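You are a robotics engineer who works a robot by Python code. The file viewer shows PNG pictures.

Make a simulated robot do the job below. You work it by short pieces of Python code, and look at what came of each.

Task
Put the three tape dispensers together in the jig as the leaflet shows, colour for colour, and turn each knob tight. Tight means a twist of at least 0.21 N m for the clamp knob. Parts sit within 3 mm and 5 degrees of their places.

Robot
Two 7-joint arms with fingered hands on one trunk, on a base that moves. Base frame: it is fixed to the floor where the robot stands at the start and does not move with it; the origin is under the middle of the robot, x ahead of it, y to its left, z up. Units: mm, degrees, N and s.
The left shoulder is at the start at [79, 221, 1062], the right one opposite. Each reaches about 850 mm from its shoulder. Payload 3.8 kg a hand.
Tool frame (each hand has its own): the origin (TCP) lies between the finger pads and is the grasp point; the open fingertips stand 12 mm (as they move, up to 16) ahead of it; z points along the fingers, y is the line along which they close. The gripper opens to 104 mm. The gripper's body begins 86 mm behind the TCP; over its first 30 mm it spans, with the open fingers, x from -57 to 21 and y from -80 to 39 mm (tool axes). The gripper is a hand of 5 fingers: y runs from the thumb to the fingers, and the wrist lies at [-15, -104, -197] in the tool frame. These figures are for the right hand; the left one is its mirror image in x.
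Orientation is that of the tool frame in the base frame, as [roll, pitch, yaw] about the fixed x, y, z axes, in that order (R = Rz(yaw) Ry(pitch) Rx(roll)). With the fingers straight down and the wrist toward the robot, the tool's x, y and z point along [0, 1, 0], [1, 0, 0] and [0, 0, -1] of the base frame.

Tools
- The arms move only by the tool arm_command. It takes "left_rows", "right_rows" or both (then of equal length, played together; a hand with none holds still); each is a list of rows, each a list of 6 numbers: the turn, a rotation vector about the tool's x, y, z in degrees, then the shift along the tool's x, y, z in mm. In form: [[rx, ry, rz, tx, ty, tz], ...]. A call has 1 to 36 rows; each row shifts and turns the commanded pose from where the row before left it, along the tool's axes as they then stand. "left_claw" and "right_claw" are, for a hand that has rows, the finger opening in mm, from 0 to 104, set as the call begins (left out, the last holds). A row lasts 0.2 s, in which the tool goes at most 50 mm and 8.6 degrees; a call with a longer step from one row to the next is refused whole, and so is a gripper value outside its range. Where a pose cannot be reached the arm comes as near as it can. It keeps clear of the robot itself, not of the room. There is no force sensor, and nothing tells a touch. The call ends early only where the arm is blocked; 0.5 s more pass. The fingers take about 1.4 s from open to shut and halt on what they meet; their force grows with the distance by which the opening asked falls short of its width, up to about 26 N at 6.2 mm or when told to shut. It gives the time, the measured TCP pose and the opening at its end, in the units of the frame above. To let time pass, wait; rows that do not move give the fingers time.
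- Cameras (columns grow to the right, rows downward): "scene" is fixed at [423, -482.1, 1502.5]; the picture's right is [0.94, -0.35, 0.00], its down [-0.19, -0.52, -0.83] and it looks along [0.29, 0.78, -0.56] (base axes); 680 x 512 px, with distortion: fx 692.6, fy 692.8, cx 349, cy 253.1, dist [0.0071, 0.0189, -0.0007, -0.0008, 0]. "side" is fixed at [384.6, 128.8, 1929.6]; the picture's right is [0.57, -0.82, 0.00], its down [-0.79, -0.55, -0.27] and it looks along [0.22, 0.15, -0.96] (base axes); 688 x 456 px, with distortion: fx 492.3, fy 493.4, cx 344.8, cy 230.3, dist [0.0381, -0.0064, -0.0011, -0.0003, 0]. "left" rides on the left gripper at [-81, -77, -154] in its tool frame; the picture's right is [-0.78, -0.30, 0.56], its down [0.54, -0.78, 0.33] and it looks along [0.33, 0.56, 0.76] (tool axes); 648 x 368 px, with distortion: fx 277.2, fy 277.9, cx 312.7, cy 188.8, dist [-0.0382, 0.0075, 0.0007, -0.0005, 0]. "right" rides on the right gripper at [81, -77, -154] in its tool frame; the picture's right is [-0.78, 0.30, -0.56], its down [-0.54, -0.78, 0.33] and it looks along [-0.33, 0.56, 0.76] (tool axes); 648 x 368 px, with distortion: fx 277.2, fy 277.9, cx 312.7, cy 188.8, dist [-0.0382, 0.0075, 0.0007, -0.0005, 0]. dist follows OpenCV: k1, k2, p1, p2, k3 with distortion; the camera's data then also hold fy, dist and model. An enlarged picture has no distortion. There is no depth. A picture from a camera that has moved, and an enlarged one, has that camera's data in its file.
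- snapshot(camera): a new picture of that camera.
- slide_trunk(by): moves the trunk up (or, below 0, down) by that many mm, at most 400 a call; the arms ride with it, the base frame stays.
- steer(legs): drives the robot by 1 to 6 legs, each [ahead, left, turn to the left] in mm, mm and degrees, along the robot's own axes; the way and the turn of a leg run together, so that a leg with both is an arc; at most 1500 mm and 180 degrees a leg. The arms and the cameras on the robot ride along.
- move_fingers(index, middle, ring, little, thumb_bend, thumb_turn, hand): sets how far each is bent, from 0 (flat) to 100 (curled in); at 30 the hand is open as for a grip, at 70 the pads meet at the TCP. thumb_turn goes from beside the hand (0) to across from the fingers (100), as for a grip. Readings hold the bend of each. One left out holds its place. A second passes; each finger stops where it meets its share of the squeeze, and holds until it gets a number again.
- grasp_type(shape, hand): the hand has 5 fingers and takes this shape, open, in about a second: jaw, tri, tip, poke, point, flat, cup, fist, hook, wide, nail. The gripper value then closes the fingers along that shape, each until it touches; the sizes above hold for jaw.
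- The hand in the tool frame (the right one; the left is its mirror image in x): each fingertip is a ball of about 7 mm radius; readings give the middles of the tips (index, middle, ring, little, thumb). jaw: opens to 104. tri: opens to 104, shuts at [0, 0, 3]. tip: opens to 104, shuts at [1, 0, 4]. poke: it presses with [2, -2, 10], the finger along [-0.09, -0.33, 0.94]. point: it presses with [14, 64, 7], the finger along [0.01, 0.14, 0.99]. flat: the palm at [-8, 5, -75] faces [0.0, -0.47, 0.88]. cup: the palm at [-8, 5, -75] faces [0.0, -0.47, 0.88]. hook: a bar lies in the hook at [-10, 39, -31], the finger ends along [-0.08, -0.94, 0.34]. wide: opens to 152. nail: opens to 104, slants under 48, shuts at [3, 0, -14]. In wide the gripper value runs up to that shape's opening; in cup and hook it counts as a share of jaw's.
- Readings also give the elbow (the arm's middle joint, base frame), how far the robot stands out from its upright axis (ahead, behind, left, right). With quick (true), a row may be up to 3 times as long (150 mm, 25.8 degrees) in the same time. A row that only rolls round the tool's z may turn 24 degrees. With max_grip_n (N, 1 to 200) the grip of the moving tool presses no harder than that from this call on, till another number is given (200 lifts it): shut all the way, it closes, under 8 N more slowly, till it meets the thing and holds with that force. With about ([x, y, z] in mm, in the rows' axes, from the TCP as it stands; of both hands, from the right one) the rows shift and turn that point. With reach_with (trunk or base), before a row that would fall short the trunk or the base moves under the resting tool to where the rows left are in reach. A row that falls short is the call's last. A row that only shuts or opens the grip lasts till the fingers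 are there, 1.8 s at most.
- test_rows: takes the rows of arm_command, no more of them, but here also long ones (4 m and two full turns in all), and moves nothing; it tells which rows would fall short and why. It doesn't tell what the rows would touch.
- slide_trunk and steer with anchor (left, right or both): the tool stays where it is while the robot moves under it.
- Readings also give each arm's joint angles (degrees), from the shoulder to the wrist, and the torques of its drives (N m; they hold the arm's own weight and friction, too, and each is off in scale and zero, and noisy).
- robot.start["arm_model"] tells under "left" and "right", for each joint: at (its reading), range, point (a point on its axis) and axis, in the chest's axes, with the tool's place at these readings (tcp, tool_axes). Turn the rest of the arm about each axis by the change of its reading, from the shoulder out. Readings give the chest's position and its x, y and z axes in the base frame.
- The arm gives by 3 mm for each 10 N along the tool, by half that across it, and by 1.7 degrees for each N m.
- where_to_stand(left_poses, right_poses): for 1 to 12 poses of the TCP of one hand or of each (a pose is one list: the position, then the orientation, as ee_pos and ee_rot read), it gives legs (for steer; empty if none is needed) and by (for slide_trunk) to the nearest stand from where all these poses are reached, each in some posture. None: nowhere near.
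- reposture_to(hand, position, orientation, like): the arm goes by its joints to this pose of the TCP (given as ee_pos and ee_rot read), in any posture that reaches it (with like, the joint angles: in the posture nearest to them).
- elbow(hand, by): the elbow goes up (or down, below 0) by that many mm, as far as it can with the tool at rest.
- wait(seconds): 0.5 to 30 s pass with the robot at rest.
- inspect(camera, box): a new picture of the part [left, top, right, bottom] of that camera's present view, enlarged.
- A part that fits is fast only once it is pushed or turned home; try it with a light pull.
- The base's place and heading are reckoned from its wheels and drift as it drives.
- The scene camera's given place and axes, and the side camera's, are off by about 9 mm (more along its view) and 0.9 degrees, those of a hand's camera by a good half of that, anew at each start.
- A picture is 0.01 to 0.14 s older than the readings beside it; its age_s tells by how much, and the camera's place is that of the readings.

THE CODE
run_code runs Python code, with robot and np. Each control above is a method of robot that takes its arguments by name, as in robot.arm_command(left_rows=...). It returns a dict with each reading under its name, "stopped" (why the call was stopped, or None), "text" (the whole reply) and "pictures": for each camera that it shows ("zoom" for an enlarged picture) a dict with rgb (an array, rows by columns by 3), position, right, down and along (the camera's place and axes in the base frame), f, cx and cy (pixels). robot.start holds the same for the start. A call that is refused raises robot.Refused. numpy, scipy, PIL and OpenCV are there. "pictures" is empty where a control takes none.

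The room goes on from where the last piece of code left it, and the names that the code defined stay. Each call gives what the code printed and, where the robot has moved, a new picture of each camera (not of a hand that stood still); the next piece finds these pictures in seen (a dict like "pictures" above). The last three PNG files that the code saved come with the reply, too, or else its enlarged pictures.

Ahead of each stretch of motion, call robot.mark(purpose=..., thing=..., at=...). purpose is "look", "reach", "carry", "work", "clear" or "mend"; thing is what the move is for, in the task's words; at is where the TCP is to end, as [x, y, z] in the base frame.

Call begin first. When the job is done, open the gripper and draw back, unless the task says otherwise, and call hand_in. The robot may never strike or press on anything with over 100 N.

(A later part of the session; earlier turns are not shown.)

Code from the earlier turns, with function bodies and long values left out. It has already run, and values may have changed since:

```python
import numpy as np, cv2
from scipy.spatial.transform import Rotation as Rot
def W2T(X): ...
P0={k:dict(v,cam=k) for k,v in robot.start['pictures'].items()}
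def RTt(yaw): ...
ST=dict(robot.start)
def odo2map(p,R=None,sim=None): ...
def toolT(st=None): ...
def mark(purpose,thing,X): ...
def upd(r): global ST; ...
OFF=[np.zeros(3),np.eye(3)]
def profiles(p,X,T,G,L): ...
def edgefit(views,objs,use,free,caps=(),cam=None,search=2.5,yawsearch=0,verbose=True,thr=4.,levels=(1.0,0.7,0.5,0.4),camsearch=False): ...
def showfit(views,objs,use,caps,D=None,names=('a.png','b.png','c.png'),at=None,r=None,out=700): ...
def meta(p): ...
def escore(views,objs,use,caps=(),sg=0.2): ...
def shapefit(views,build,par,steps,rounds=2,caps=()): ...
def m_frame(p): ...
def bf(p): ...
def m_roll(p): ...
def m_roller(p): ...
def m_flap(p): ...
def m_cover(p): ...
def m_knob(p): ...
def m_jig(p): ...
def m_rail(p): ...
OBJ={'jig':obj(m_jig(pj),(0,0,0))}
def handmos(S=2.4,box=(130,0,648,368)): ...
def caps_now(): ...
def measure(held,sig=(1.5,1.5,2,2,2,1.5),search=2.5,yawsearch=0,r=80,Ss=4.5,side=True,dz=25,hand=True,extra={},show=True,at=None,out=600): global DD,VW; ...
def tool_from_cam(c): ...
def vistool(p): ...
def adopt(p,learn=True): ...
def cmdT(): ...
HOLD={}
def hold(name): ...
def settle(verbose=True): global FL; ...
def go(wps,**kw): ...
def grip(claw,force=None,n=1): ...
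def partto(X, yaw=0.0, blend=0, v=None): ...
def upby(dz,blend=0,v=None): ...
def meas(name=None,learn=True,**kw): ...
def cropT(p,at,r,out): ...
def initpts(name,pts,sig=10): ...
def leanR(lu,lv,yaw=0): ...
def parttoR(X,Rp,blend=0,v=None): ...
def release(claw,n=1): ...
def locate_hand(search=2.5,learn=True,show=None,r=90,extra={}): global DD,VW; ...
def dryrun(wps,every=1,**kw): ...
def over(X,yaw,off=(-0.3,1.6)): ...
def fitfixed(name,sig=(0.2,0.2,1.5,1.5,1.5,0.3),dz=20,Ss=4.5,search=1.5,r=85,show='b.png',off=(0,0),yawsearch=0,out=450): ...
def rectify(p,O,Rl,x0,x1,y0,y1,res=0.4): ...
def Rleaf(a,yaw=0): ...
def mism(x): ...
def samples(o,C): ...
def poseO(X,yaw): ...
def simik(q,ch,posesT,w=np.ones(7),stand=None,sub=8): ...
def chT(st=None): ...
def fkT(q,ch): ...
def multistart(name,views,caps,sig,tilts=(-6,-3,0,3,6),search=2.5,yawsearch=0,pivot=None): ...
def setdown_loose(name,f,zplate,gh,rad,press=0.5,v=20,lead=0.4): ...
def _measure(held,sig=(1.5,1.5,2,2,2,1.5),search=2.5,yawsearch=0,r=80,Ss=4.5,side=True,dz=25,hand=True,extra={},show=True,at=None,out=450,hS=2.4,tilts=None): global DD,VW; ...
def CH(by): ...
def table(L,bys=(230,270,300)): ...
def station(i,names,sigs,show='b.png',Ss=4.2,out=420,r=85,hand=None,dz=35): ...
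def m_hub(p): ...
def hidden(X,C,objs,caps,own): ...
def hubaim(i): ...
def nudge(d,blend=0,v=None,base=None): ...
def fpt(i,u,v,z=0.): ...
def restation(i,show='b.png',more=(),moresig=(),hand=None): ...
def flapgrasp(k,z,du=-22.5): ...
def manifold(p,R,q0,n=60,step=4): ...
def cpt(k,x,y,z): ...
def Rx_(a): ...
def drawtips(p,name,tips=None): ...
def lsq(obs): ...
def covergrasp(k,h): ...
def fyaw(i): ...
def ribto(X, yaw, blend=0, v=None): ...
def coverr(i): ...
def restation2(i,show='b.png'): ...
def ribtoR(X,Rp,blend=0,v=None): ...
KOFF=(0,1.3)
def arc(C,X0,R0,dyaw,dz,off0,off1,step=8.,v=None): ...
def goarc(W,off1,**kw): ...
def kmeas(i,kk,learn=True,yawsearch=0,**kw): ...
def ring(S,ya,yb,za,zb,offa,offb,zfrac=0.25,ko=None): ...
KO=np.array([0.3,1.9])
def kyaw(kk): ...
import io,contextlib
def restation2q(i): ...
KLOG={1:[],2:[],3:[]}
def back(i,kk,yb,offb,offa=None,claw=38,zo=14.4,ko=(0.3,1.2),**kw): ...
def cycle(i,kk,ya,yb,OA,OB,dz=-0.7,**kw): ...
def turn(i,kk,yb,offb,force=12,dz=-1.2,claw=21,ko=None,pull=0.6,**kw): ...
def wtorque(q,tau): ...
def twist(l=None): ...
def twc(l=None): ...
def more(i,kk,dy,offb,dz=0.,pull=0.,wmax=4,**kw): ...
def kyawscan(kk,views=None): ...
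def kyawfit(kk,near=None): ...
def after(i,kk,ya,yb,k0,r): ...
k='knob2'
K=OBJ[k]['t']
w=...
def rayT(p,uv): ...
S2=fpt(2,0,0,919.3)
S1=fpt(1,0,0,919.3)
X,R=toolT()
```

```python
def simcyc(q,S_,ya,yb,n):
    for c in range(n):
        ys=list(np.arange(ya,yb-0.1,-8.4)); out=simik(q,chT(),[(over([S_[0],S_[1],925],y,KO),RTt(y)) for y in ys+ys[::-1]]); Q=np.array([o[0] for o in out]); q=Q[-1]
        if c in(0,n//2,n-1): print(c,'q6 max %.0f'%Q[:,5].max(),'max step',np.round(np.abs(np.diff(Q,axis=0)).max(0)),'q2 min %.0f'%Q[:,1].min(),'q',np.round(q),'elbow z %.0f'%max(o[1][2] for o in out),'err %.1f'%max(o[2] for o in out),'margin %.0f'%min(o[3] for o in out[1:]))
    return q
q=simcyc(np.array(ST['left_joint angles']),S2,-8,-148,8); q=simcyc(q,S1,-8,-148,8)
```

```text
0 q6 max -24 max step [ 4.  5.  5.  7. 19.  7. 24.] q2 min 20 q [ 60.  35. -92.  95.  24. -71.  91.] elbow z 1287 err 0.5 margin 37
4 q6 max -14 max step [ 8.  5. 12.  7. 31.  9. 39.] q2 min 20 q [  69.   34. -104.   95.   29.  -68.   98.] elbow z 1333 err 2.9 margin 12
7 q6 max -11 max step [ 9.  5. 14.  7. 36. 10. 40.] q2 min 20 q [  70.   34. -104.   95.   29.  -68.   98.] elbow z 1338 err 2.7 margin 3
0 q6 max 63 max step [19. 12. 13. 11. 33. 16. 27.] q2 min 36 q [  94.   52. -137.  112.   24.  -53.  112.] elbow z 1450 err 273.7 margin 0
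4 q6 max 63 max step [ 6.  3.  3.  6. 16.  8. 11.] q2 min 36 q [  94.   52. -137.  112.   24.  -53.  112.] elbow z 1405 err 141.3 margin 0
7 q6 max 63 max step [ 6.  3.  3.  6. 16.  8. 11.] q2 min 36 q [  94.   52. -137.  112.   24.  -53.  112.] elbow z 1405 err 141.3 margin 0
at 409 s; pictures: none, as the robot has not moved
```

```python
X,R=toolT(); M=manifold(X,R,np.array(ST['left_joint angles']))
for zt in (1250,1200,1150):
    m=min([m for m in M if m[2]>0 and m[1][1]>300],key=lambda m:abs(m[1][2]-zt)); print('====',np.round(m[0]),np.round(m[1]))
    q=simcyc(m[0],S2,-8,-144,8)
    o=simik(q,chT(),[(np.array([560,100,930.]),RTt(-70)),(np.array([503,197,872.]),RTt(-65)),(np.array([503,197,851.]),RTt(-65)),(np.array([560,150,930.]),RTt(-40))]); print([(np.round(a[0]),np.round(a[1]),round(a[3])) for a in o[1:3]])
    q=simcyc(o[-1][0],S1,-8,-144,8)
```

```text
==== [-55.  61.  -3. 129.   7. -27.  36.] [ 297.  478. 1250.]
0 q6 max -58 max step [ 4.  3.  2.  7.  9.  5. 11.] q2 min 10 q [ 15.  11. -31.  95. -10. -76.  47.] elbow z 1191 err 0.2 margin 24
4 q6 max -55 max step [ 4.  3.  2.  7.  9.  5. 12.] q2 min 14 q [ 17.  15. -36.  95.  -7. -77.  52.] elbow z 1195 err 0.2 margin 26
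7 q6 max -53 max step [ 3.  4.  2.  7.  9.  5. 13.] q2 min 15 q [ 20.  18. -40.  95.  -4. -77.  55.] elbow z 1199 err 0.2 margin 27
[(array([ -4.,  93., -62., 123., -43.,  -8.,  95.]), array([ 418.,  470., 1344.]), 18), (array([ -4.,  89., -62., 119., -44.,  -8.,  94.]), array([ 415.,  470., 1323.]), 23)]
0 q6 max -33 max step [ 3.  3.  3.  4. 13.  7. 19.] q2 min 43 q [ 21.  56. -51. 112.  15. -66.  72.] elbow z 1246 err 0.3 margin 30
4 q6 max -31 max step [ 3.  3.  3.  4. 14.  7. 20.] q2 min 44 q [ 27.  58. -59. 112.  16. -65.  75.] elbow z 1257 err 0.4 margin 31
7 q6 max -29 max step [ 4.  3.  3.  4. 15.  7. 20.] q2 min 45 q [ 32.  59. -64. 112.  17. -64.  78.] elbow z 1265 err 0.4 margin 31
==== [-55.  38.   5. 129.  29. -34.  -4.] [ 206.  437. 1201.]
0 q6 max -66 max step [4. 3. 2. 7. 9. 4. 9.] q2 min -7 q [  7.  -6. -16.  95. -22. -72.  31.] elbow z 1178 err 0.2 margin 17
4 q6 max -65 max step [ 4.  3.  2.  7.  9.  4. 10.] q2 min -3 q [  8.  -2. -19.  95. -20. -73.  34.] elbow z 1181 err 0.1 margin 20
7 q6 max -64 max step [ 4.  3.  2.  7.  9.  4. 10.] q2 min -1 q [  9.   0. -21.  95. -18. -74.  37.] elbow z 1183 err 0.1 margin 21
[(array([-59.,  49.,  13., 123.,  68., -32., -44.]), array([ 244.,  467., 1236.]), 7), (array([-56.,  49.,   9., 119.,  68., -30., -46.]), array([ 250.,  463., 1226.]), 9)]
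0 q6 max -63 max step [ 4.  4.  3.  4.  9.  5. 10.] q2 min 10 q [ -6.  11.  -5. 112.  -4. -70.  24.] elbow z 1157 err 0.3 margin 14
4 q6 max -59 max step [ 4.  4.  3.  4.  9.  5. 11.] q2 min 15 q [ -6.  17.  -8. 112.  -2. -71.  29.] elbow z 1163 err 0.2 margin 16
7 q6 max -56 max step [ 4.  4.  3.  4.  9.  5. 11.] q2 min 20 q [ -5.  21. -11. 112.   0. -71.  34.] elbow z 1168 err 0.2 margin 17
==== [-54.  34.   6. 129.  31. -36. -10.] [ 191.  424. 1192.]
0 q6 max -67 max step [4. 3. 2. 7. 9. 4. 9.] q2 min -10 q [  6.  -9. -13.  95. -24. -70.  28.] elbow z 1176 err 0.2 margin 14
4 q6 max -66 max step [4. 3. 2. 7. 9. 4. 9.] q2 min -7 q [  7.  -6. -16.  95. -22. -72.  31.] elbow z 1178 err 0.1 margin 17
7 q6 max -65 max step [ 4.  3.  2.  7.  9.  4. 10.] q2 min -4 q [  8.  -3. -18.  95. -20. -73.  33.] elbow z 1180 err 0.1 margin 20
[(array([-56.,  41.,  15., 123.,  67., -39., -49.]), array([ 217.,  448., 1213.]), 10), (array([-53.,  40.,  12., 119.,  67., -37., -52.]), array([ 221.,  444., 1204.]), 11)]
0 q6 max -65 max step [4. 4. 3. 4. 9. 4. 9.] q2 min 5 q [ -7.   6.  -2. 112.  -6. -70.  19.] elbow z 1153 err 0.3 margin 13
4 q6 max -62 max step [ 4.  4.  3.  4.  9.  5. 10.] q2 min 11 q [ -6.  12.  -5. 112.  -3. -70.  25.] elbow z 1158 err 0.1 margin 15
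7 q6 max -59 max step [ 4.  4.  3.  4.  9.  5. 10.] q2 min 15 q [ -6.  16.  -8. 112.  -2. -71.  29.] elbow z 1163 err 0.2 margin 16
at 409 s; pictures: none, as the robot has not moved
```

```python
for m in M[::4]: print(np.round(m[0]),np.round(m[1]),round(m[2]))
print()
o=simik(np.array(ST['left_joint angles']),chT(),[(np.array([540,120,920.]),RTt(-35)),(np.array([660,-60,955.]),RTt(-8)),(np.array([695,-87,942.]),RTt(-8))])
M2=manifold(np.array([695,-87,942.]),RTt(-8),o[-1][0]); print(np.round(o[-1][0]),np.round(o[-1][1]))
for m in M2[::3]: print(np.round(m[0]),np.round(m[1]),round(m[2]))
```

```text
[  82.   81. -153.  129.  -30.  -35.  101.] [ 453.  449. 1322.] -6
[  72.   83. -141.  129.  -29.  -33.   97.] [ 443.  455. 1318.] 6
[  61.   85. -130.  129.  -28.  -33.   95.] [ 436.  458. 1315.] 15
[  50.   85. -119.  129.  -27.  -32.   93.] [ 431.  460. 1313.] 15
[  39.   86. -107.  129.  -26.  -32.   92.] [ 427.  462. 1312.] 15
[ 28.  86. -96. 129. -25. -32.  90.] [ 423.  464. 1310.] 15
[ 17.  86. -84. 129. -25. -31.  89.] [ 420.  465. 1309.] 15
[  6.  86. -73. 129. -24. -31.  88.] [ 416.  467. 1307.] 15
[ -6.  85. -62. 129. -23. -31.  86.] [ 412.  468. 1305.] 15
[-17.  85. -50. 129. -22. -30.  84.] [ 407.  470. 1303.] 15
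[-27.  83. -39. 129. -21. -30.  82.] [ 401.  472. 1300.] 15
[-38.  81. -28. 129. -18. -29.  77.] [ 390.  475. 1295.] 15
[-46.  78. -18. 129. -14. -28.  70.] [ 373.  478. 1287.] 15
[-51.  73. -11. 129.  -8. -27.  60.] [ 349.  481. 1276.] 15
[-54.  67.  -7. 129.  -1. -27.  48.] [ 323.  481. 1264.] 12
[-55.  61.  -3. 129.   7. -27.  36.] [ 297.  478. 1250.] 11
[-56.  54.  -1. 129.  14. -28.  23.] [ 270.  471. 1236.] 10
[-56.  48.   2. 129.  21. -30.  11.] [ 242.  459. 1221.] 10
[-55.  40.   4. 129.  27. -33.  -1.] [ 213.  442. 1205.] 11

[ 58.  36. -88.  98.  24. -74.  89.] [ 551.  258. 1223.]
[  4. -28.   0.  98. -35. -65.  11.] [ 288.   58. 1102.] -5
[  5. -21.  -5.  98. -31. -68.  17.] [ 302.   86. 1088.] 2
[  6. -14. -10.  98. -27. -71.  23.] [ 319.  113. 1078.] 9
[  7.  -7. -16.  98. -23. -74.  29.] [ 339.  140. 1073.] 16
[ 10.  -0. -21.  98. -18. -76.  35.] [ 360.  165. 1073.] 23
[ 12.   6. -26.  98. -13. -78.  42.] [ 383.  188. 1077.] 29
[ 16.  12. -32.  98.  -8. -79.  48.] [ 407.  208. 1085.] 35
[ 20.  18. -38.  98.  -4. -80.  54.] [ 430.  225. 1097.] 35
[ 24.  22. -45.  98.   1. -80.  60.] [ 453.  239. 1112.] 35
[ 30.  27. -52.  98.   6. -80.  65.] [ 474.  249. 1129.] 35
[ 35.  30. -59.  98.  10. -79.  71.] [ 494.  256. 1147.] 36
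[ 41.  33. -67.  98.  14. -78.  76.] [ 512.  260. 1167.] 37
[ 47.  34. -75.  98.  18. -76.  81.] [ 528.  261. 1188.] 39
[ 54.  35. -82.  98.  21. -75.  86.] [ 542.  260. 1209.] 40
[ 60.  36. -90.  98.  25. -73.  90.] [ 555.  256. 1230.] 42
[ 67.  35. -98.  98.  28. -71.  95.] [ 565.  250. 1252.] 44
[  74.   34. -106.   98.   31.  -68.   99.] [ 574.  242. 1275.] 41
[  80.   32. -114.   98.   35.  -65.  104.] [ 581.  231. 1298.] 33
[  86.   29. -122.   98.   38.  -62.  109.] [ 586.  217. 1321.] 25
[  92.   26. -129.   98.   41.  -59.  114.] [ 588.  200. 1344.] 18
[  97.   22. -136.   98.   44.  -55.  119.] [ 587.  180. 1367.] 11
[ 101.   17. -143.   98.   46.  -51.  124.] [ 583.  158. 1388.] 4
[ 105.   11. -149.   98.   49.  -46.  130.] [ 575.  133. 1407.] -2
at 409 s; pictures: none, as the robot has not moved
```

```python
K=OBJ[k]['t'].copy(); OFF[0]=np.array([-8.3,1.9,0.1])
go([(over([K[0],K[1],864],-45,KOFF),-45,4,40),(over([K[0],K[1],851.3],-45,KOFF),-45,0,40)],claw=40)
meas(k,r=50,dz=12,Ss=6)
X,R=toolT(); e=R.T@(OBJ[k]['t']-X); print(X,e)
if np.hypot(e[0],e[1]-1.6)<2 and abs(e[2]-15)<1.6:
    grip(21,12); meas(k,r=50,dz=12,Ss=6); hold(k); print(HOLD['R'])
```

```text
rows 2 t 409.8 meas-cmd [-3.42  1.26 -2.11] [-0.05  0.07 -0.4 ] gap 39.5 q [38.0, 81.1, -106.9, 124.7, -25.8, -32.8, 93.1] elbow [290.9, 559.3, 1292.4]
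   elbowT [ 440.  451. 1291.]
   expected tool [499.11 150.99 851.3 ] yaw -45.00 | camera data - exp [ 1.08  0.56 -0.96] reading - exp [ 4.5  -1.99 -2.21]
fit: inliers 682 of 866 rms 0.18; left/knob2 104 of 107; scene/knob2 102 of 106; side/knob2 9 of 21
   knob2 t [500.98 149.11 836.17] yaw -6.31 lean [ 1.8 -0.2] moved [ 0.16  0.25  0.47  0.95 -0.96  0.01] sd [0.57 0.51 0.97 0.17 0.25 0.22]
   cam [-0.01  0.01  0.02 -0.08 -0.13  0.03] sd [0.05 0.04 0.03 0.21 0.26 0.24]
vision tool [499.83 150.58 851.03] yaw -44.84 tilt [-0.27  0.13] off [-7.5   1.7  -0.17] [-0.14  0.11 -0.33]
[499.83 150.58 851.03] [-0.2   1.93 14.85]
gap 24.1 tips [[-8.7, 18.2, 4.0], [9.0, 18.5, 3.1]] [0.1, -19.6, 3.2] t 411.3
   expected tool [499.83 150.58 851.03] yaw -44.84 | camera data - exp [ 0.26  0.88 -0.48] reading - exp [ 3.66 -1.64 -1.74]
fit: inliers 620 of 791 rms 0.18; left/knob2 64 of 66; scene/knob2 70 of 71; side/knob2 12 of 24
   knob2 t [500.69 149.3  836.2 ] yaw -6.27 lean [ 1.29 -0.94] moved [ 0.75 -0.51  0.02 -0.29  0.19  0.04] sd [0.74 0.65 1.16 0.21 0.25 0.23]
   cam [ 0.    0.01  0.02 -0.09 -0.14  0.08] sd [0.05 0.04 0.03 0.15 0.22 0.21]
vision tool [499.61 150.52 851.34] yaw -44.85 tilt [-0.28  0.12] off [-7.69  1.59  0.14] [-0.15  0.11 -0.35]
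in hand [-0.08  1.71 15.13]
[[ 0.62  0.78  0.  ]
 [ 0.78 -0.62  0.02]
 [ 0.02 -0.01 -1.  ]]
at 411 s; pictures: scene, left, side, a.png
```

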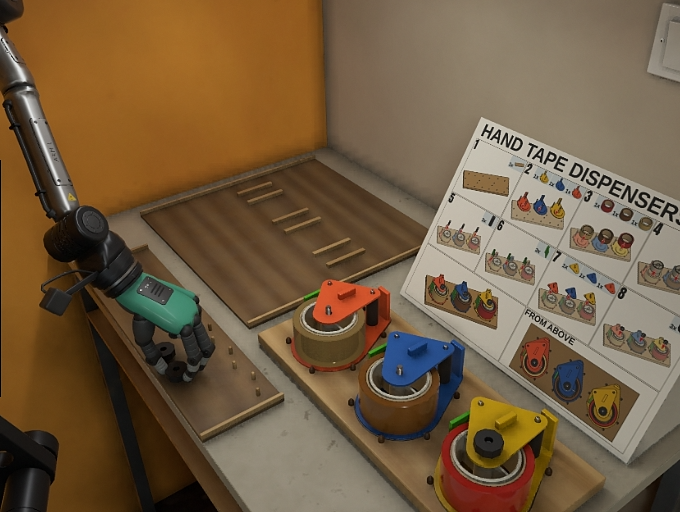

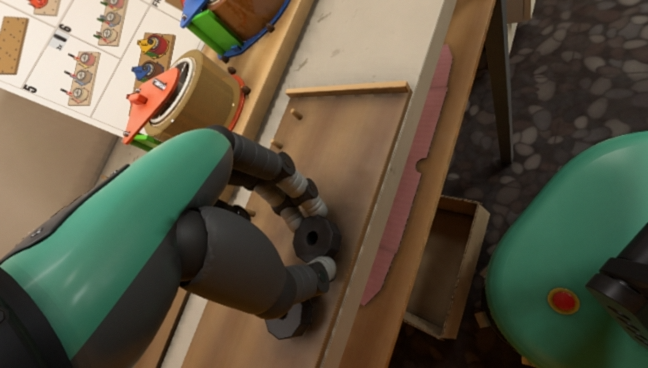

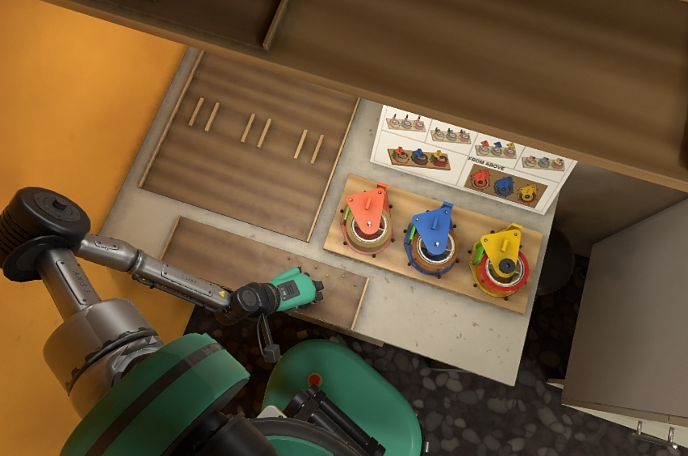

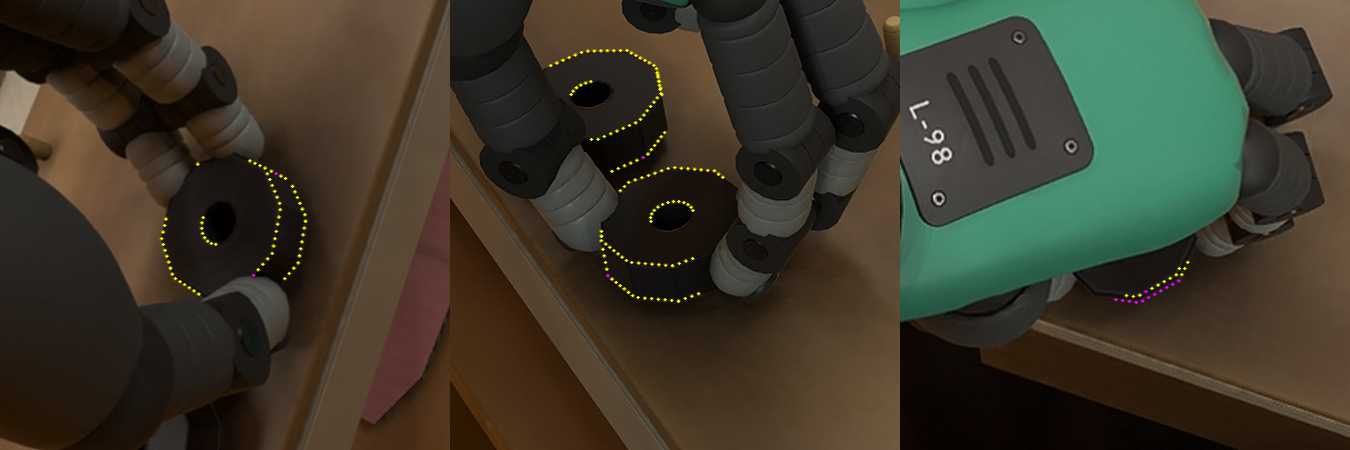

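```python
with contextlib.redirect_stdout(io.StringIO()): pass
S2=fpt(2,0,0,919.3); print(S2,fyaw(2))
OFF[0]=np.array([-6.0,-0.8,-0.6]); y0=18
tgt=over([S2[0],S2[1],944],y0,(0,1.7))
mark('carry','clamp knob',over([S2[0],S2[1],926],y0,(0,1.7)))
w=[upby(24,10,30),(np.array([560,90,925.]),-30,40,None),(np.array([668,-58,960.]),y0-4,25,None),(tgt,y0,0,25)]
dryrun(w)
for o in simik(ST['left_joint angles'],chT(),[(a[0],RTt(a[1]) if np.ndim(a[1])==0 else a[1]) for a in w]): print(np.round(o[0]),np.round(o[1]),np.round(o[2:],1))
go(w)
M2=manifold(*toolT(),np.array(ST['left_joint angles']))
for m in M2[::3]: print(np.round(m[0]),np.round(m[1]),round(m[2]))
meas(k,r=50,dz=12,Ss=6); print(OBJ[k]['t']-S2)
```

```text
[697.72 -86.99 919.3 ] -0.3474495807843433
every row is in reach
[  40.   85. -107.  130.  -22.  -33.   89.] [ 430.  460. 1309.] [   0.1   14.4 1298.6  460.2]
[  48.   77. -100.  134.    2.  -51.   85.] [ 461.  437. 1291.] [   0.2   10.5 1291.3  459.2]
[ 55.  35. -84. 103.  24. -93. 107.] [ 546.  255. 1213.] [   0.3   10.9 1212.9  431.9]
[ 56.  27. -83.  90.  24. -92. 107.] [ 547.  214. 1206.] [   0.2   21.9 1205.9  247.4]
rows 12 t 414.2 meas-cmd [-4.27 -0.2   0.19] [-0.04 -0.05 -0.46] gap 24.0 q [56.9, 26.5, -84.5, 89.8, 24.3, -91.1, 107.3] elbow [461.1, 360.1, 1208.6]
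   elbowT [ 547.  212. 1208.]
   expected tool [696.11 -87.51 944.  ] yaw 18.00 | camera data - exp [-1.25 -2.03 -0.92] reading - exp [1.82 0.09 0.79]
[  9. -27.  -5.  90. -52. -74.  46.] [ 307.   55. 1106.] -4
[ 10. -20. -11.  90. -47. -79.  50.] [ 323.   78. 1095.] 3
[ 11. -14. -16.  90. -41. -83.  54.] [ 342.  101. 1087.] 9
[ 14.  -8. -22.  90. -35. -87.  59.] [ 362.  123. 1084.] 15
[ 16.  -2. -27.  90. -28. -90.  64.] [ 384.  143. 1085.] 21
[ 19.   3. -33.  90. -22. -92.  69.] [ 406.  161. 1090.] 23
[ 23.   8. -39.  90. -16. -94.  74.] [ 428.  177. 1098.] 21
[ 27.  13. -45.  90.  -9. -95.  80.] [ 450.  190. 1109.] 20
[ 32.  17. -51.  90.  -3. -95.  85.] [ 470.  200. 1123.] 20
[ 36.  20. -58.  90.   3. -95.  90.] [ 490.  207. 1139.] 20
[ 42.  23. -65.  90.   9. -95.  95.] [ 508.  212. 1156.] 20
[ 47.  25. -72.  90.  15. -94. 100.] [ 524.  215. 1175.] 21
[ 53.  26. -79.  90.  21. -92. 104.] [ 539.  215. 1195.] 23
[ 59.  27. -87.  90.  26. -90. 109.] [ 552.  212. 1216.] 25
[ 65.  27. -94.  90.  32. -88. 113.] [ 563.  208. 1238.] 27
[  71.   26. -102.   90.   37.  -85.  117.] [ 571.  201. 1261.] 30
[  77.   24. -109.   90.   42.  -82.  121.] [ 578.  191. 1283.] 33
[  82.   22. -117.   90.   47.  -79.  125.] [ 582.  179. 1306.] 30
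[  88.   19. -124.   90.   52.  -75.  128.] [ 584.  165. 1329.] 23
[  93.   15. -131.   90.   57.  -70.  131.] [ 582.  148. 1351.] 16
[  97.   11. -138.   90.   62.  -65.  134.] [ 577.  128. 1372.] 9
[ 101.    6. -144.   90.   68.  -60.  137.] [ 569.  107. 1391.] 3
[ 105.    1. -150.   90.   73.  -55.  140.] [ 557.   85. 1408.] -3
fit: inliers 1769 of 2178 rms 0.18; left/knob2 74 of 86; scene/knob2 48 of 57
   knob2 t [697.85 -88.59 929.31] yaw 56.54 lean [ 1.39 -1.05] moved [ 1.57  0.2  -0.04  0.09 -1.53  0.44] sd [0.82 1.02 1.35 0.33 0.35 0.52]
   cam [ 0.02  0.02  0.01  0.08 -0.08  0.02] sd [0.03 0.03 0.01 0.1  0.11 0.11]
vision tool [696.04 -89.16 944.81] yaw 18.04 tilt [0.07 0.14] off [-5.6  -2.4   0.21] [-0.    0.09 -0.31]
in hand [-0.05  1.86 15.5 ]
[ 0.12 -1.6  10.01]
at 414 s; pictures: scene, left, side, a.png
```

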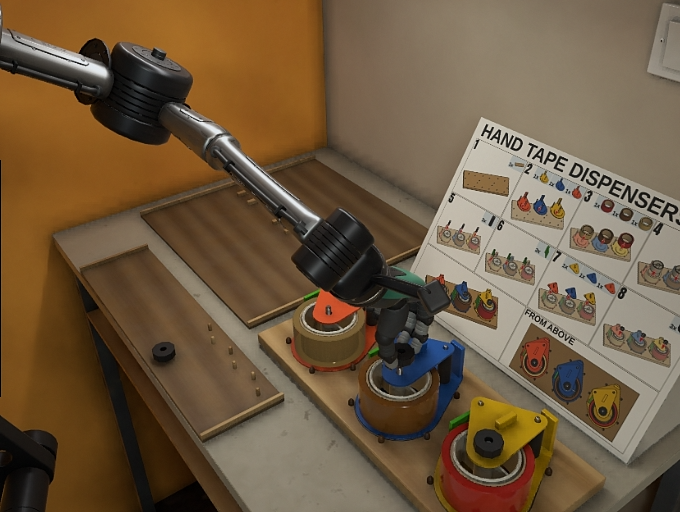

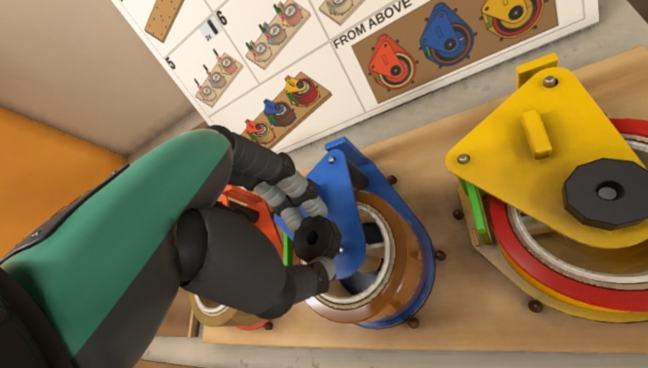

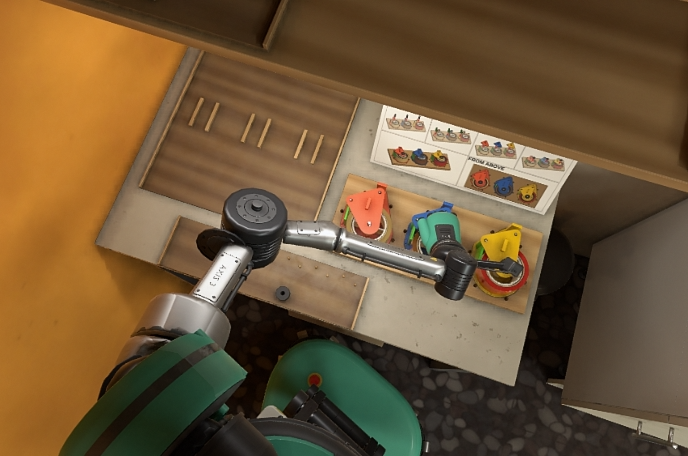

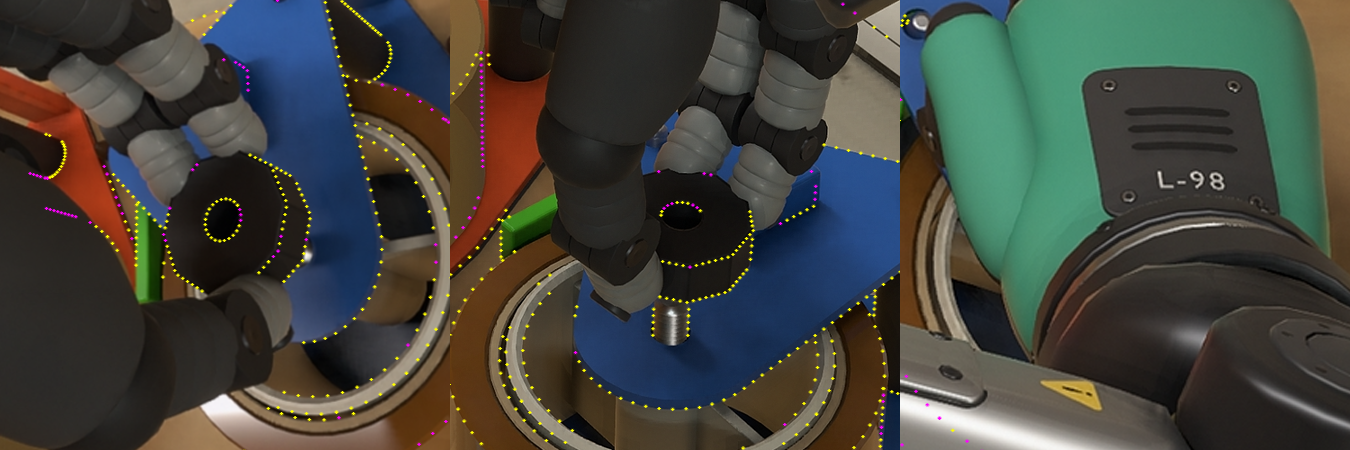

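```python
r=upd(robot.elbow(hand='left',by=-95)); print(r['left_joint angles'],W2T(odo2map(r['left_elbow'])),r['time_s'],r['trunk travel left (down, up)']); print(r['text'][:300]); settle()
meas(k,r=50,dz=12,Ss=6); print(OBJ[k]['t']-S2)
```

```text
[30.5, 15.9, -50.0, 89.8, -4.4, -95.3, 83.6] [ 469.33  198.61 1118.99] 415.6 [-429.0, 28.0]
time_s: 415.6
left_ee_pos: [690.2, 115.2, 945.3]
left_ee_rot: [179.8, 0.0, 124.3]
left_finger_gap: 24.0
left_shape: tri
left_bend: [61.0, 62.0, 100.0, 100.0, 60.0, 100.0]
left_fingertips: [[-8.7, 18.2, 4.0], [9.0, 18.5, 3.1], [25.2, -4.3, -64.9], [37.1, -6.1, -69.8], [0.1, -19.6, 3.2]]
left_joint an
   expected tool [696.04 -89.16 944.81] yaw 18.04 | camera data - exp [-1.19 -0.43 -1.98] reading - exp [ 1.89  1.73 -0.42]
fit: inliers 1817 of 2182 rms 0.18; left/knob2 73 of 83; scene/knob2 52 of 53
   knob2 t [697.54 -89.08 929.77] yaw 56.44 lean [ 1.28 -2.11] moved [ 1.06 -0.1  -0.1  -0.3  -0.49  0.45] sd [0.65 0.89 1.26 0.3  0.34 0.43]
   cam [ 0.01  0.01  0.01  0.06 -0.07  0.01] sd [0.03 0.03 0.01 0.1  0.11 0.11]
vision tool [695.98 -89.3  944.48] yaw 18.00 tilt [0.06 0.16] off [-5.62 -2.55 -0.12] [ 0.02  0.1  -0.35]
in hand [-0.31  1.53 14.71]
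[-0.18 -2.09 10.47]
at 416 s; pictures: scene, side, a.png
```

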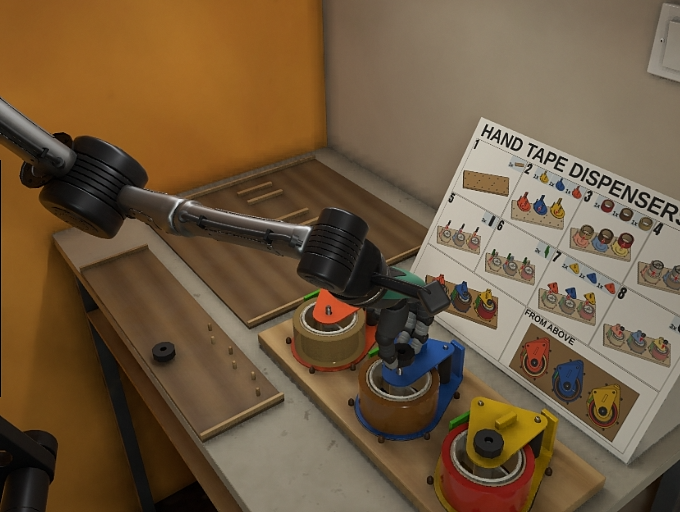

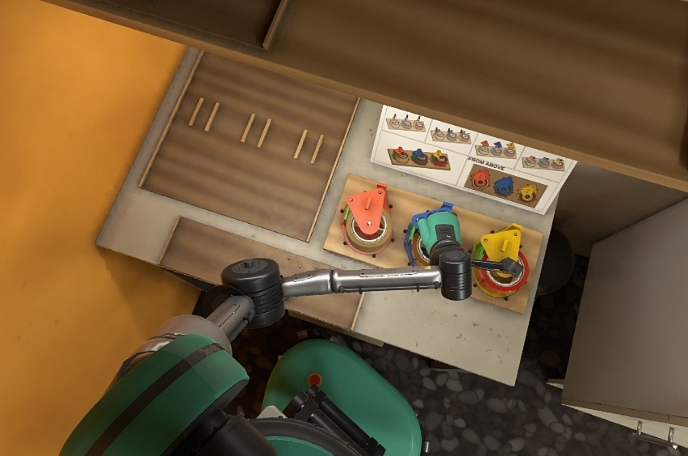

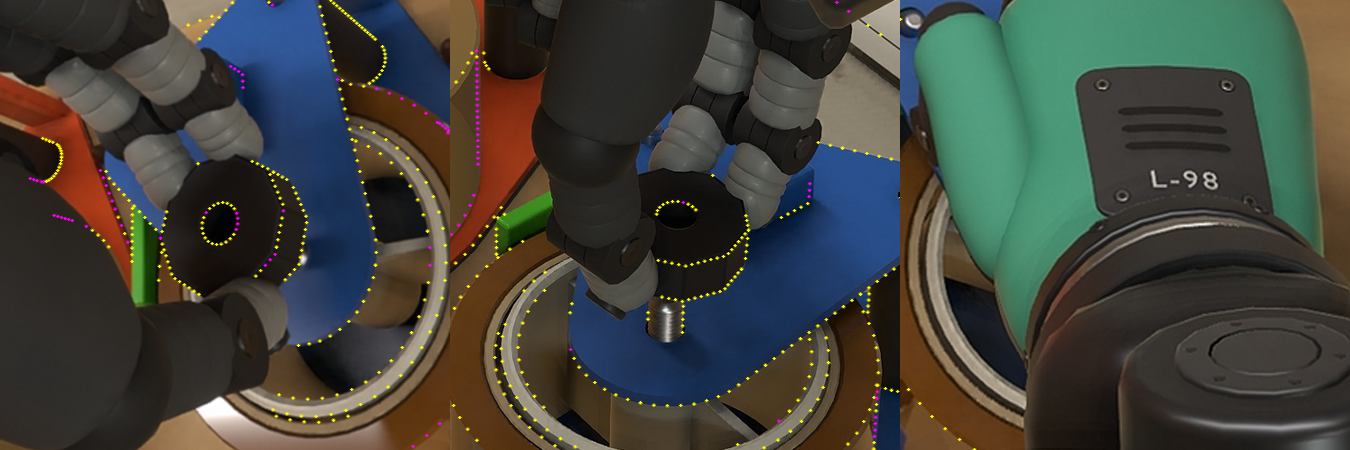

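```python
HOLD['t']=np.array([-0.2,1.7,15.0]); X,R=cmdT()
Rn=leanR(-0.4,1.0)@R
goal=np.array([S2[0],S2[1]-0.4,923.3])
go([(goal-Rn@HOLD['t'],Rn,0,10)])
meas(k,r=50,dz=12,Ss=6)
print(OBJ[k]['t']-S2)
```

```text
rows 1 t 416.2 meas-cmd [-4.51  0.09  0.17] [ 0.18 -0.06 -0.55] gap 24.0 q [29.5, 16.8, -49.9, 90.2, -4.6, -93.7, 84.4] elbow [387.8, 327.7, 1118.6]
   elbowT [ 468.  202. 1118.]
   expected tool [695.92 -87.5  938.29] yaw 18.00 | camera data - exp [-1.31  1.92  0.1 ] reading - exp [1.81 2.22 0.3 ]
fit: inliers 1696 of 2029 rms 0.17; left/knob2 60 of 77; scene/knob2 45 of 47
   knob2 t [698.16 -86.06 924.17] yaw 56.49 lean [ 1.19 -1.19] moved [0.08 0.3  0.05 0.44 1.33 0.87] sd [0.64 1.   1.27 0.33 0.38 0.49]
   cam [ 0.03  0.01  0.01  0.06 -0.12 -0.01] sd [0.03 0.03 0.01 0.1  0.11 0.11]
vision tool [696.31 -85.98 938.44] yaw 17.99 tilt [ 0.48 -0.67] off [-5.68 -0.98  0.03] [ 0.19  0.13 -0.36]
in hand [-0.45  1.68 14.29]
[0.44 0.93 4.87]
at 416 s; pictures: scene, left, side, a.png
```

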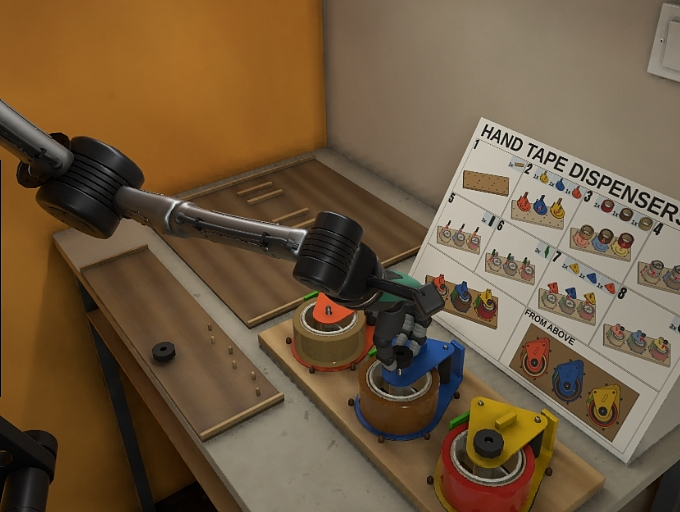

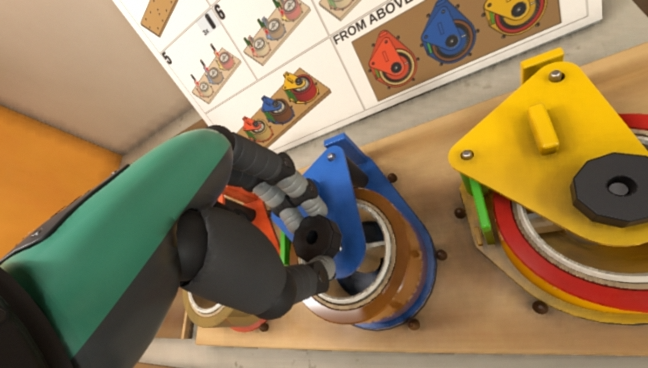

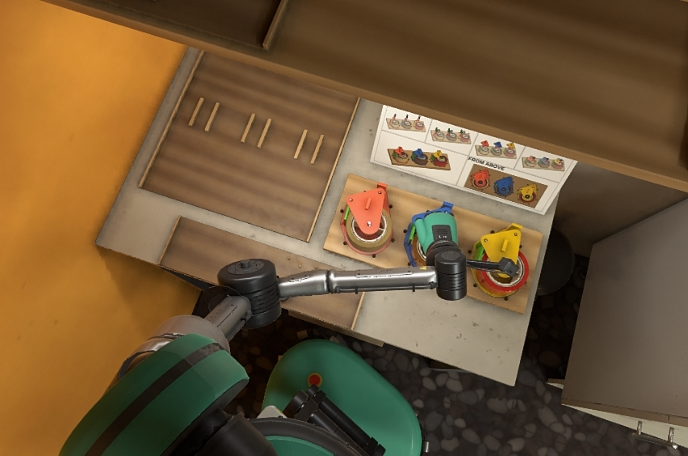

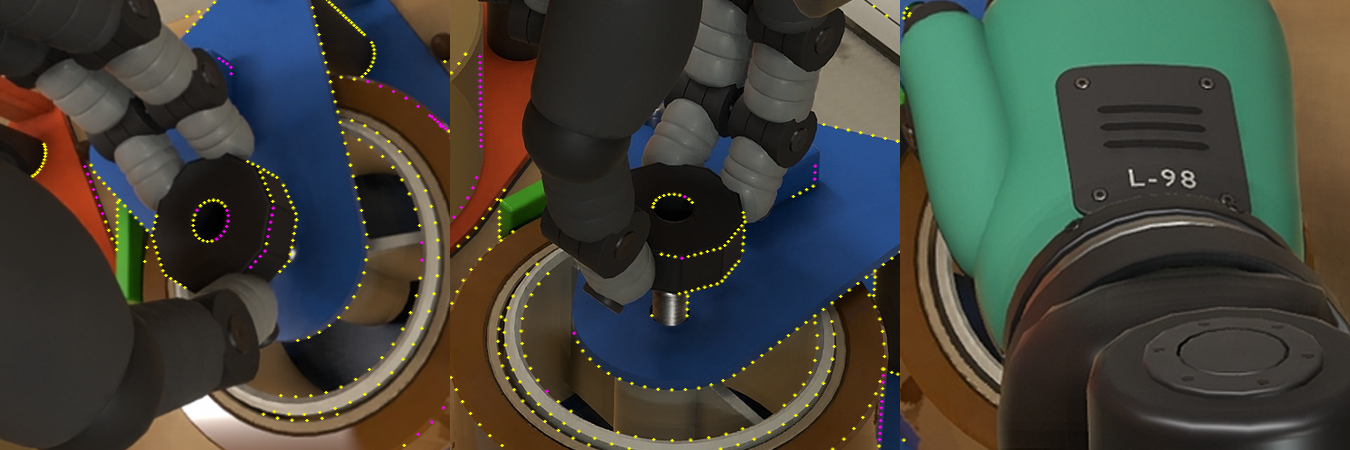

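```python
go([nudge([-0.4,-0.9,-2.2],1,4),nudge([-0.4,-0.9,-12.4],0,3.5)])
meas(k,r=50,dz=12,Ss=6)
print(OBJ[k]['t']-S2, ST['left_joint torques'])
```

```text
rows 4 t 417.3 meas-cmd [-3.38 -1.03  0.47] [ 0.18 -0.06 -0.35] gap 24.0 q [29.0, 16.2, -50.3, 88.5, -5.4, -92.2, 85.2] elbow [381.6, 325.8, 1116.9]
   elbowT [ 461.  202. 1116.]
   expected tool [695.91 -86.88 926.04] yaw 17.99 | camera data - exp [-0.65  0.43  0.18] reading - exp [ 2.19 -0.7   0.44]
fit: inliers 1548 of 1996 rms 0.21; left/knob2 63 of 82; scene/knob2 52 of 53
   knob2 t [697.04 -87.5  912.99] yaw 56.81 lean [ 0.87 -0.82] moved [-0.36 -0.32  0.31 -0.72 -0.54  1.22] sd [0.66 0.9  1.3  0.34 0.42 0.51]
   cam [ 0.03  0.02  0.01  0.08 -0.13 -0.02] sd [0.03 0.03 0.02 0.11 0.11 0.13]
vision tool [695.36 -87.37 926.79] yaw 18.08 tilt [ 0.54 -0.68] off [-6.07 -1.6   0.77] [ 0.19  0.07 -0.27]
in hand [-0.46  1.48 13.81]
[-0.69 -0.52 -6.31] [10.69, -1.64, 3.54, 4.74, -0.32, 0.33, 0.06]
at 417 s; pictures: scene, left, side, a.png
```

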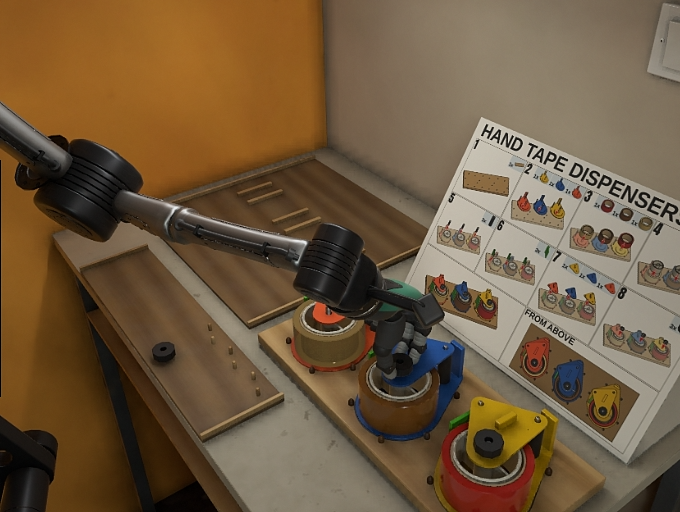

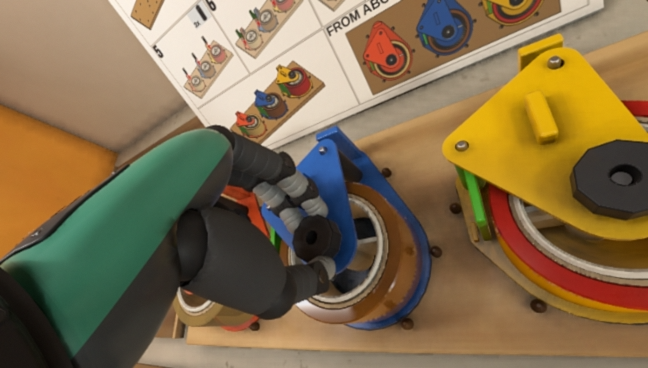

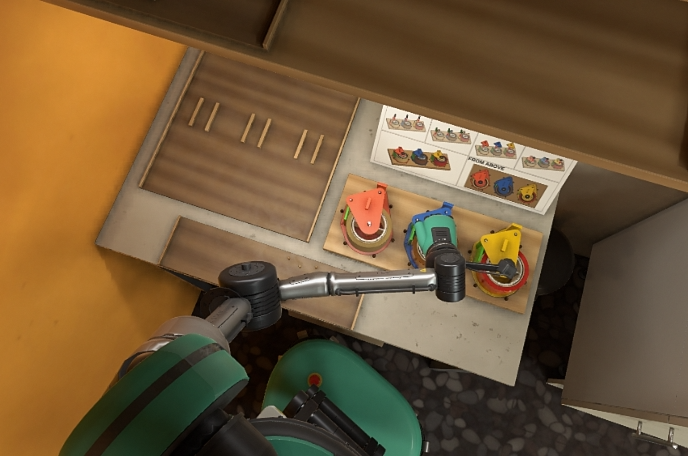

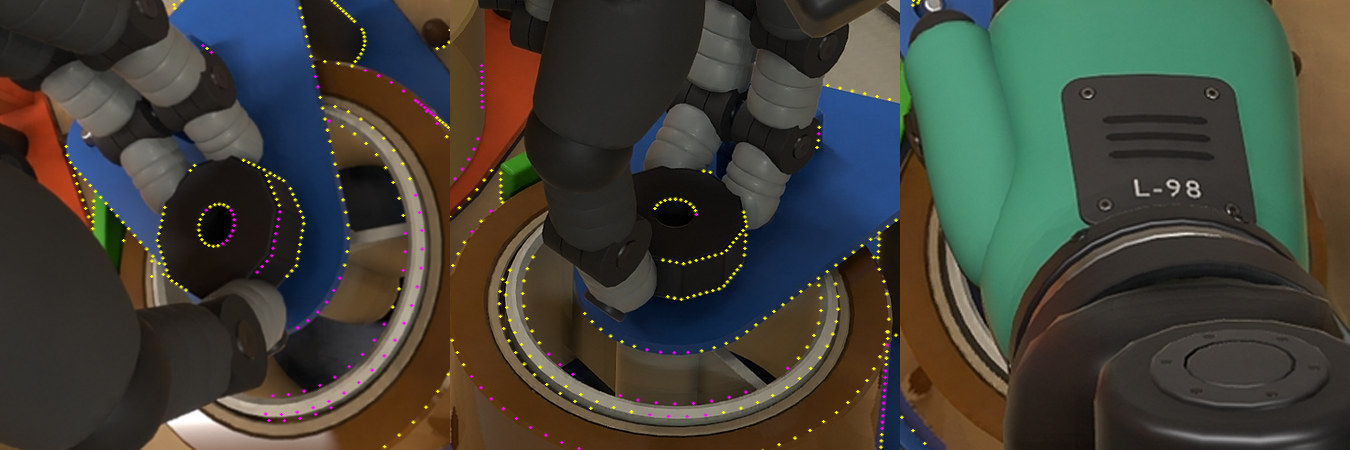

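```python
HOLD.clear(); restation2q(2); kmeas(2,k); kyawfit(k,near=kyaw(k))
K0={2:kyaw(k)}; TOT={2:0.}
S=fpt(2,0,0,919.3)
dryrun([(over([S[0],S[1],925],y,KO),y) for y in np.linspace(18,-130,12)])
mark('work','clamp knob',over([S[0],S[1],923],-130,KO))
OB=np.array([-6.0,-0.2,-0.3])
k0=kyaw(k); turn(2,k,-130,OB,dz=-1.6,pre=0,pull=0.4)
TOT[2]+=(k0-kyaw(k))%360; print('total',TOT[2],'twist',twist())
```

```text
frame [697.48 -87.97 850.4 ] yaw 0.21 cover [698.   -86.59 905.2 ]
fit: inliers 1671 of 2005 rms 0.17; left/knob2 63 of 82; scene/knob2 47 of 50
   knob2 t [697.16 -87.83 913.14] yaw 56.51 lean [-0.05 -0.06] moved [ 0.06 -0.05 -0.29 -0.32  0.14  0.15] sd [0.63 0.76 1.46 0.25 0.3  0.42]
   cam [ 0.03  0.02  0.01  0.08 -0.11 -0.  ] sd [0.03 0.03 0.02 0.1  0.11 0.11]
vision tool [695.39 -87.33 926.83] yaw 18.08 tilt [ 0.53 -0.68] off [-6.05 -1.56  0.81] [ 0.19  0.08 -0.27]
knob-stud [-0.32  0.14 -6.16] z 913.14 in tool [-0.83  1.45 13.71]
   knob yaw 56.4 score 0.84 [np.float64(56.4), np.float64(56.5), np.float64(56.7)]
every row is in reach
rows 20 t 421.6 meas-cmd [-6.23 -0.52  0.76] [-0.01  0.38 -0.38] gap 23.8 q [52.7, 23.2, -60.6, 53.7, 93.5, -77.3, -90.9] elbow [458.0, 347.4, 1200.9]
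   expected tool [698.15 -86.11 925.23] yaw -130.00 | camera data - exp [ 0.68 -0.38  0.81] reading - exp [-0.31 -0.25  1.06]
   torques [14.85, 1.83, 5.26, 2.73, 0.42, -0.54, 0.03] elbowT [ 541.  201. 1200.]
frame [696.   -86.84 850.35] yaw -0.29 cover [696.82 -86.07 905.61]
fit: inliers 1368 of 1682 rms 0.18; left/knob2 79 of 85; side/knob2 46 of 49
   knob2 t [696.26 -86.44 912.36] yaw -91.64 lean [ 0.31 -0.28] moved [ 0.27  0.32  0.04  0.26  0.39 -0.76] sd [0.65 0.78 1.35 0.2  0.19 0.33]
   cam [-0.03  0.01  0.    0.03  0.1   0.02] sd [0.06 0.06 0.04 0.2  0.21 0.2 ]
vision tool [698.35 -86.16 926.07] yaw -130.05 tilt [-0.3 -0.2] off [-5.79 -0.19  0.54] [-0.09  0.31 -0.32]
knob-stud [ 0.26  0.39 -6.94] z 912.36 in tool [-1.39  1.48 13.72]
   knob yaw -91.3 score 0.99 [np.float64(-91.2), np.float64(-91.3), np.float64(-91.1)]
turned: hand -148.1 knob -147.7 tips [[-8.7, 18.2, 4.0], [8.2, 16.9, 4.2]] [-0.3, -20.0, 3.0]
total 147.65384468465962 twist 0.08439564413878167
at 422 s; pictures: scene, left, side, a.png
```

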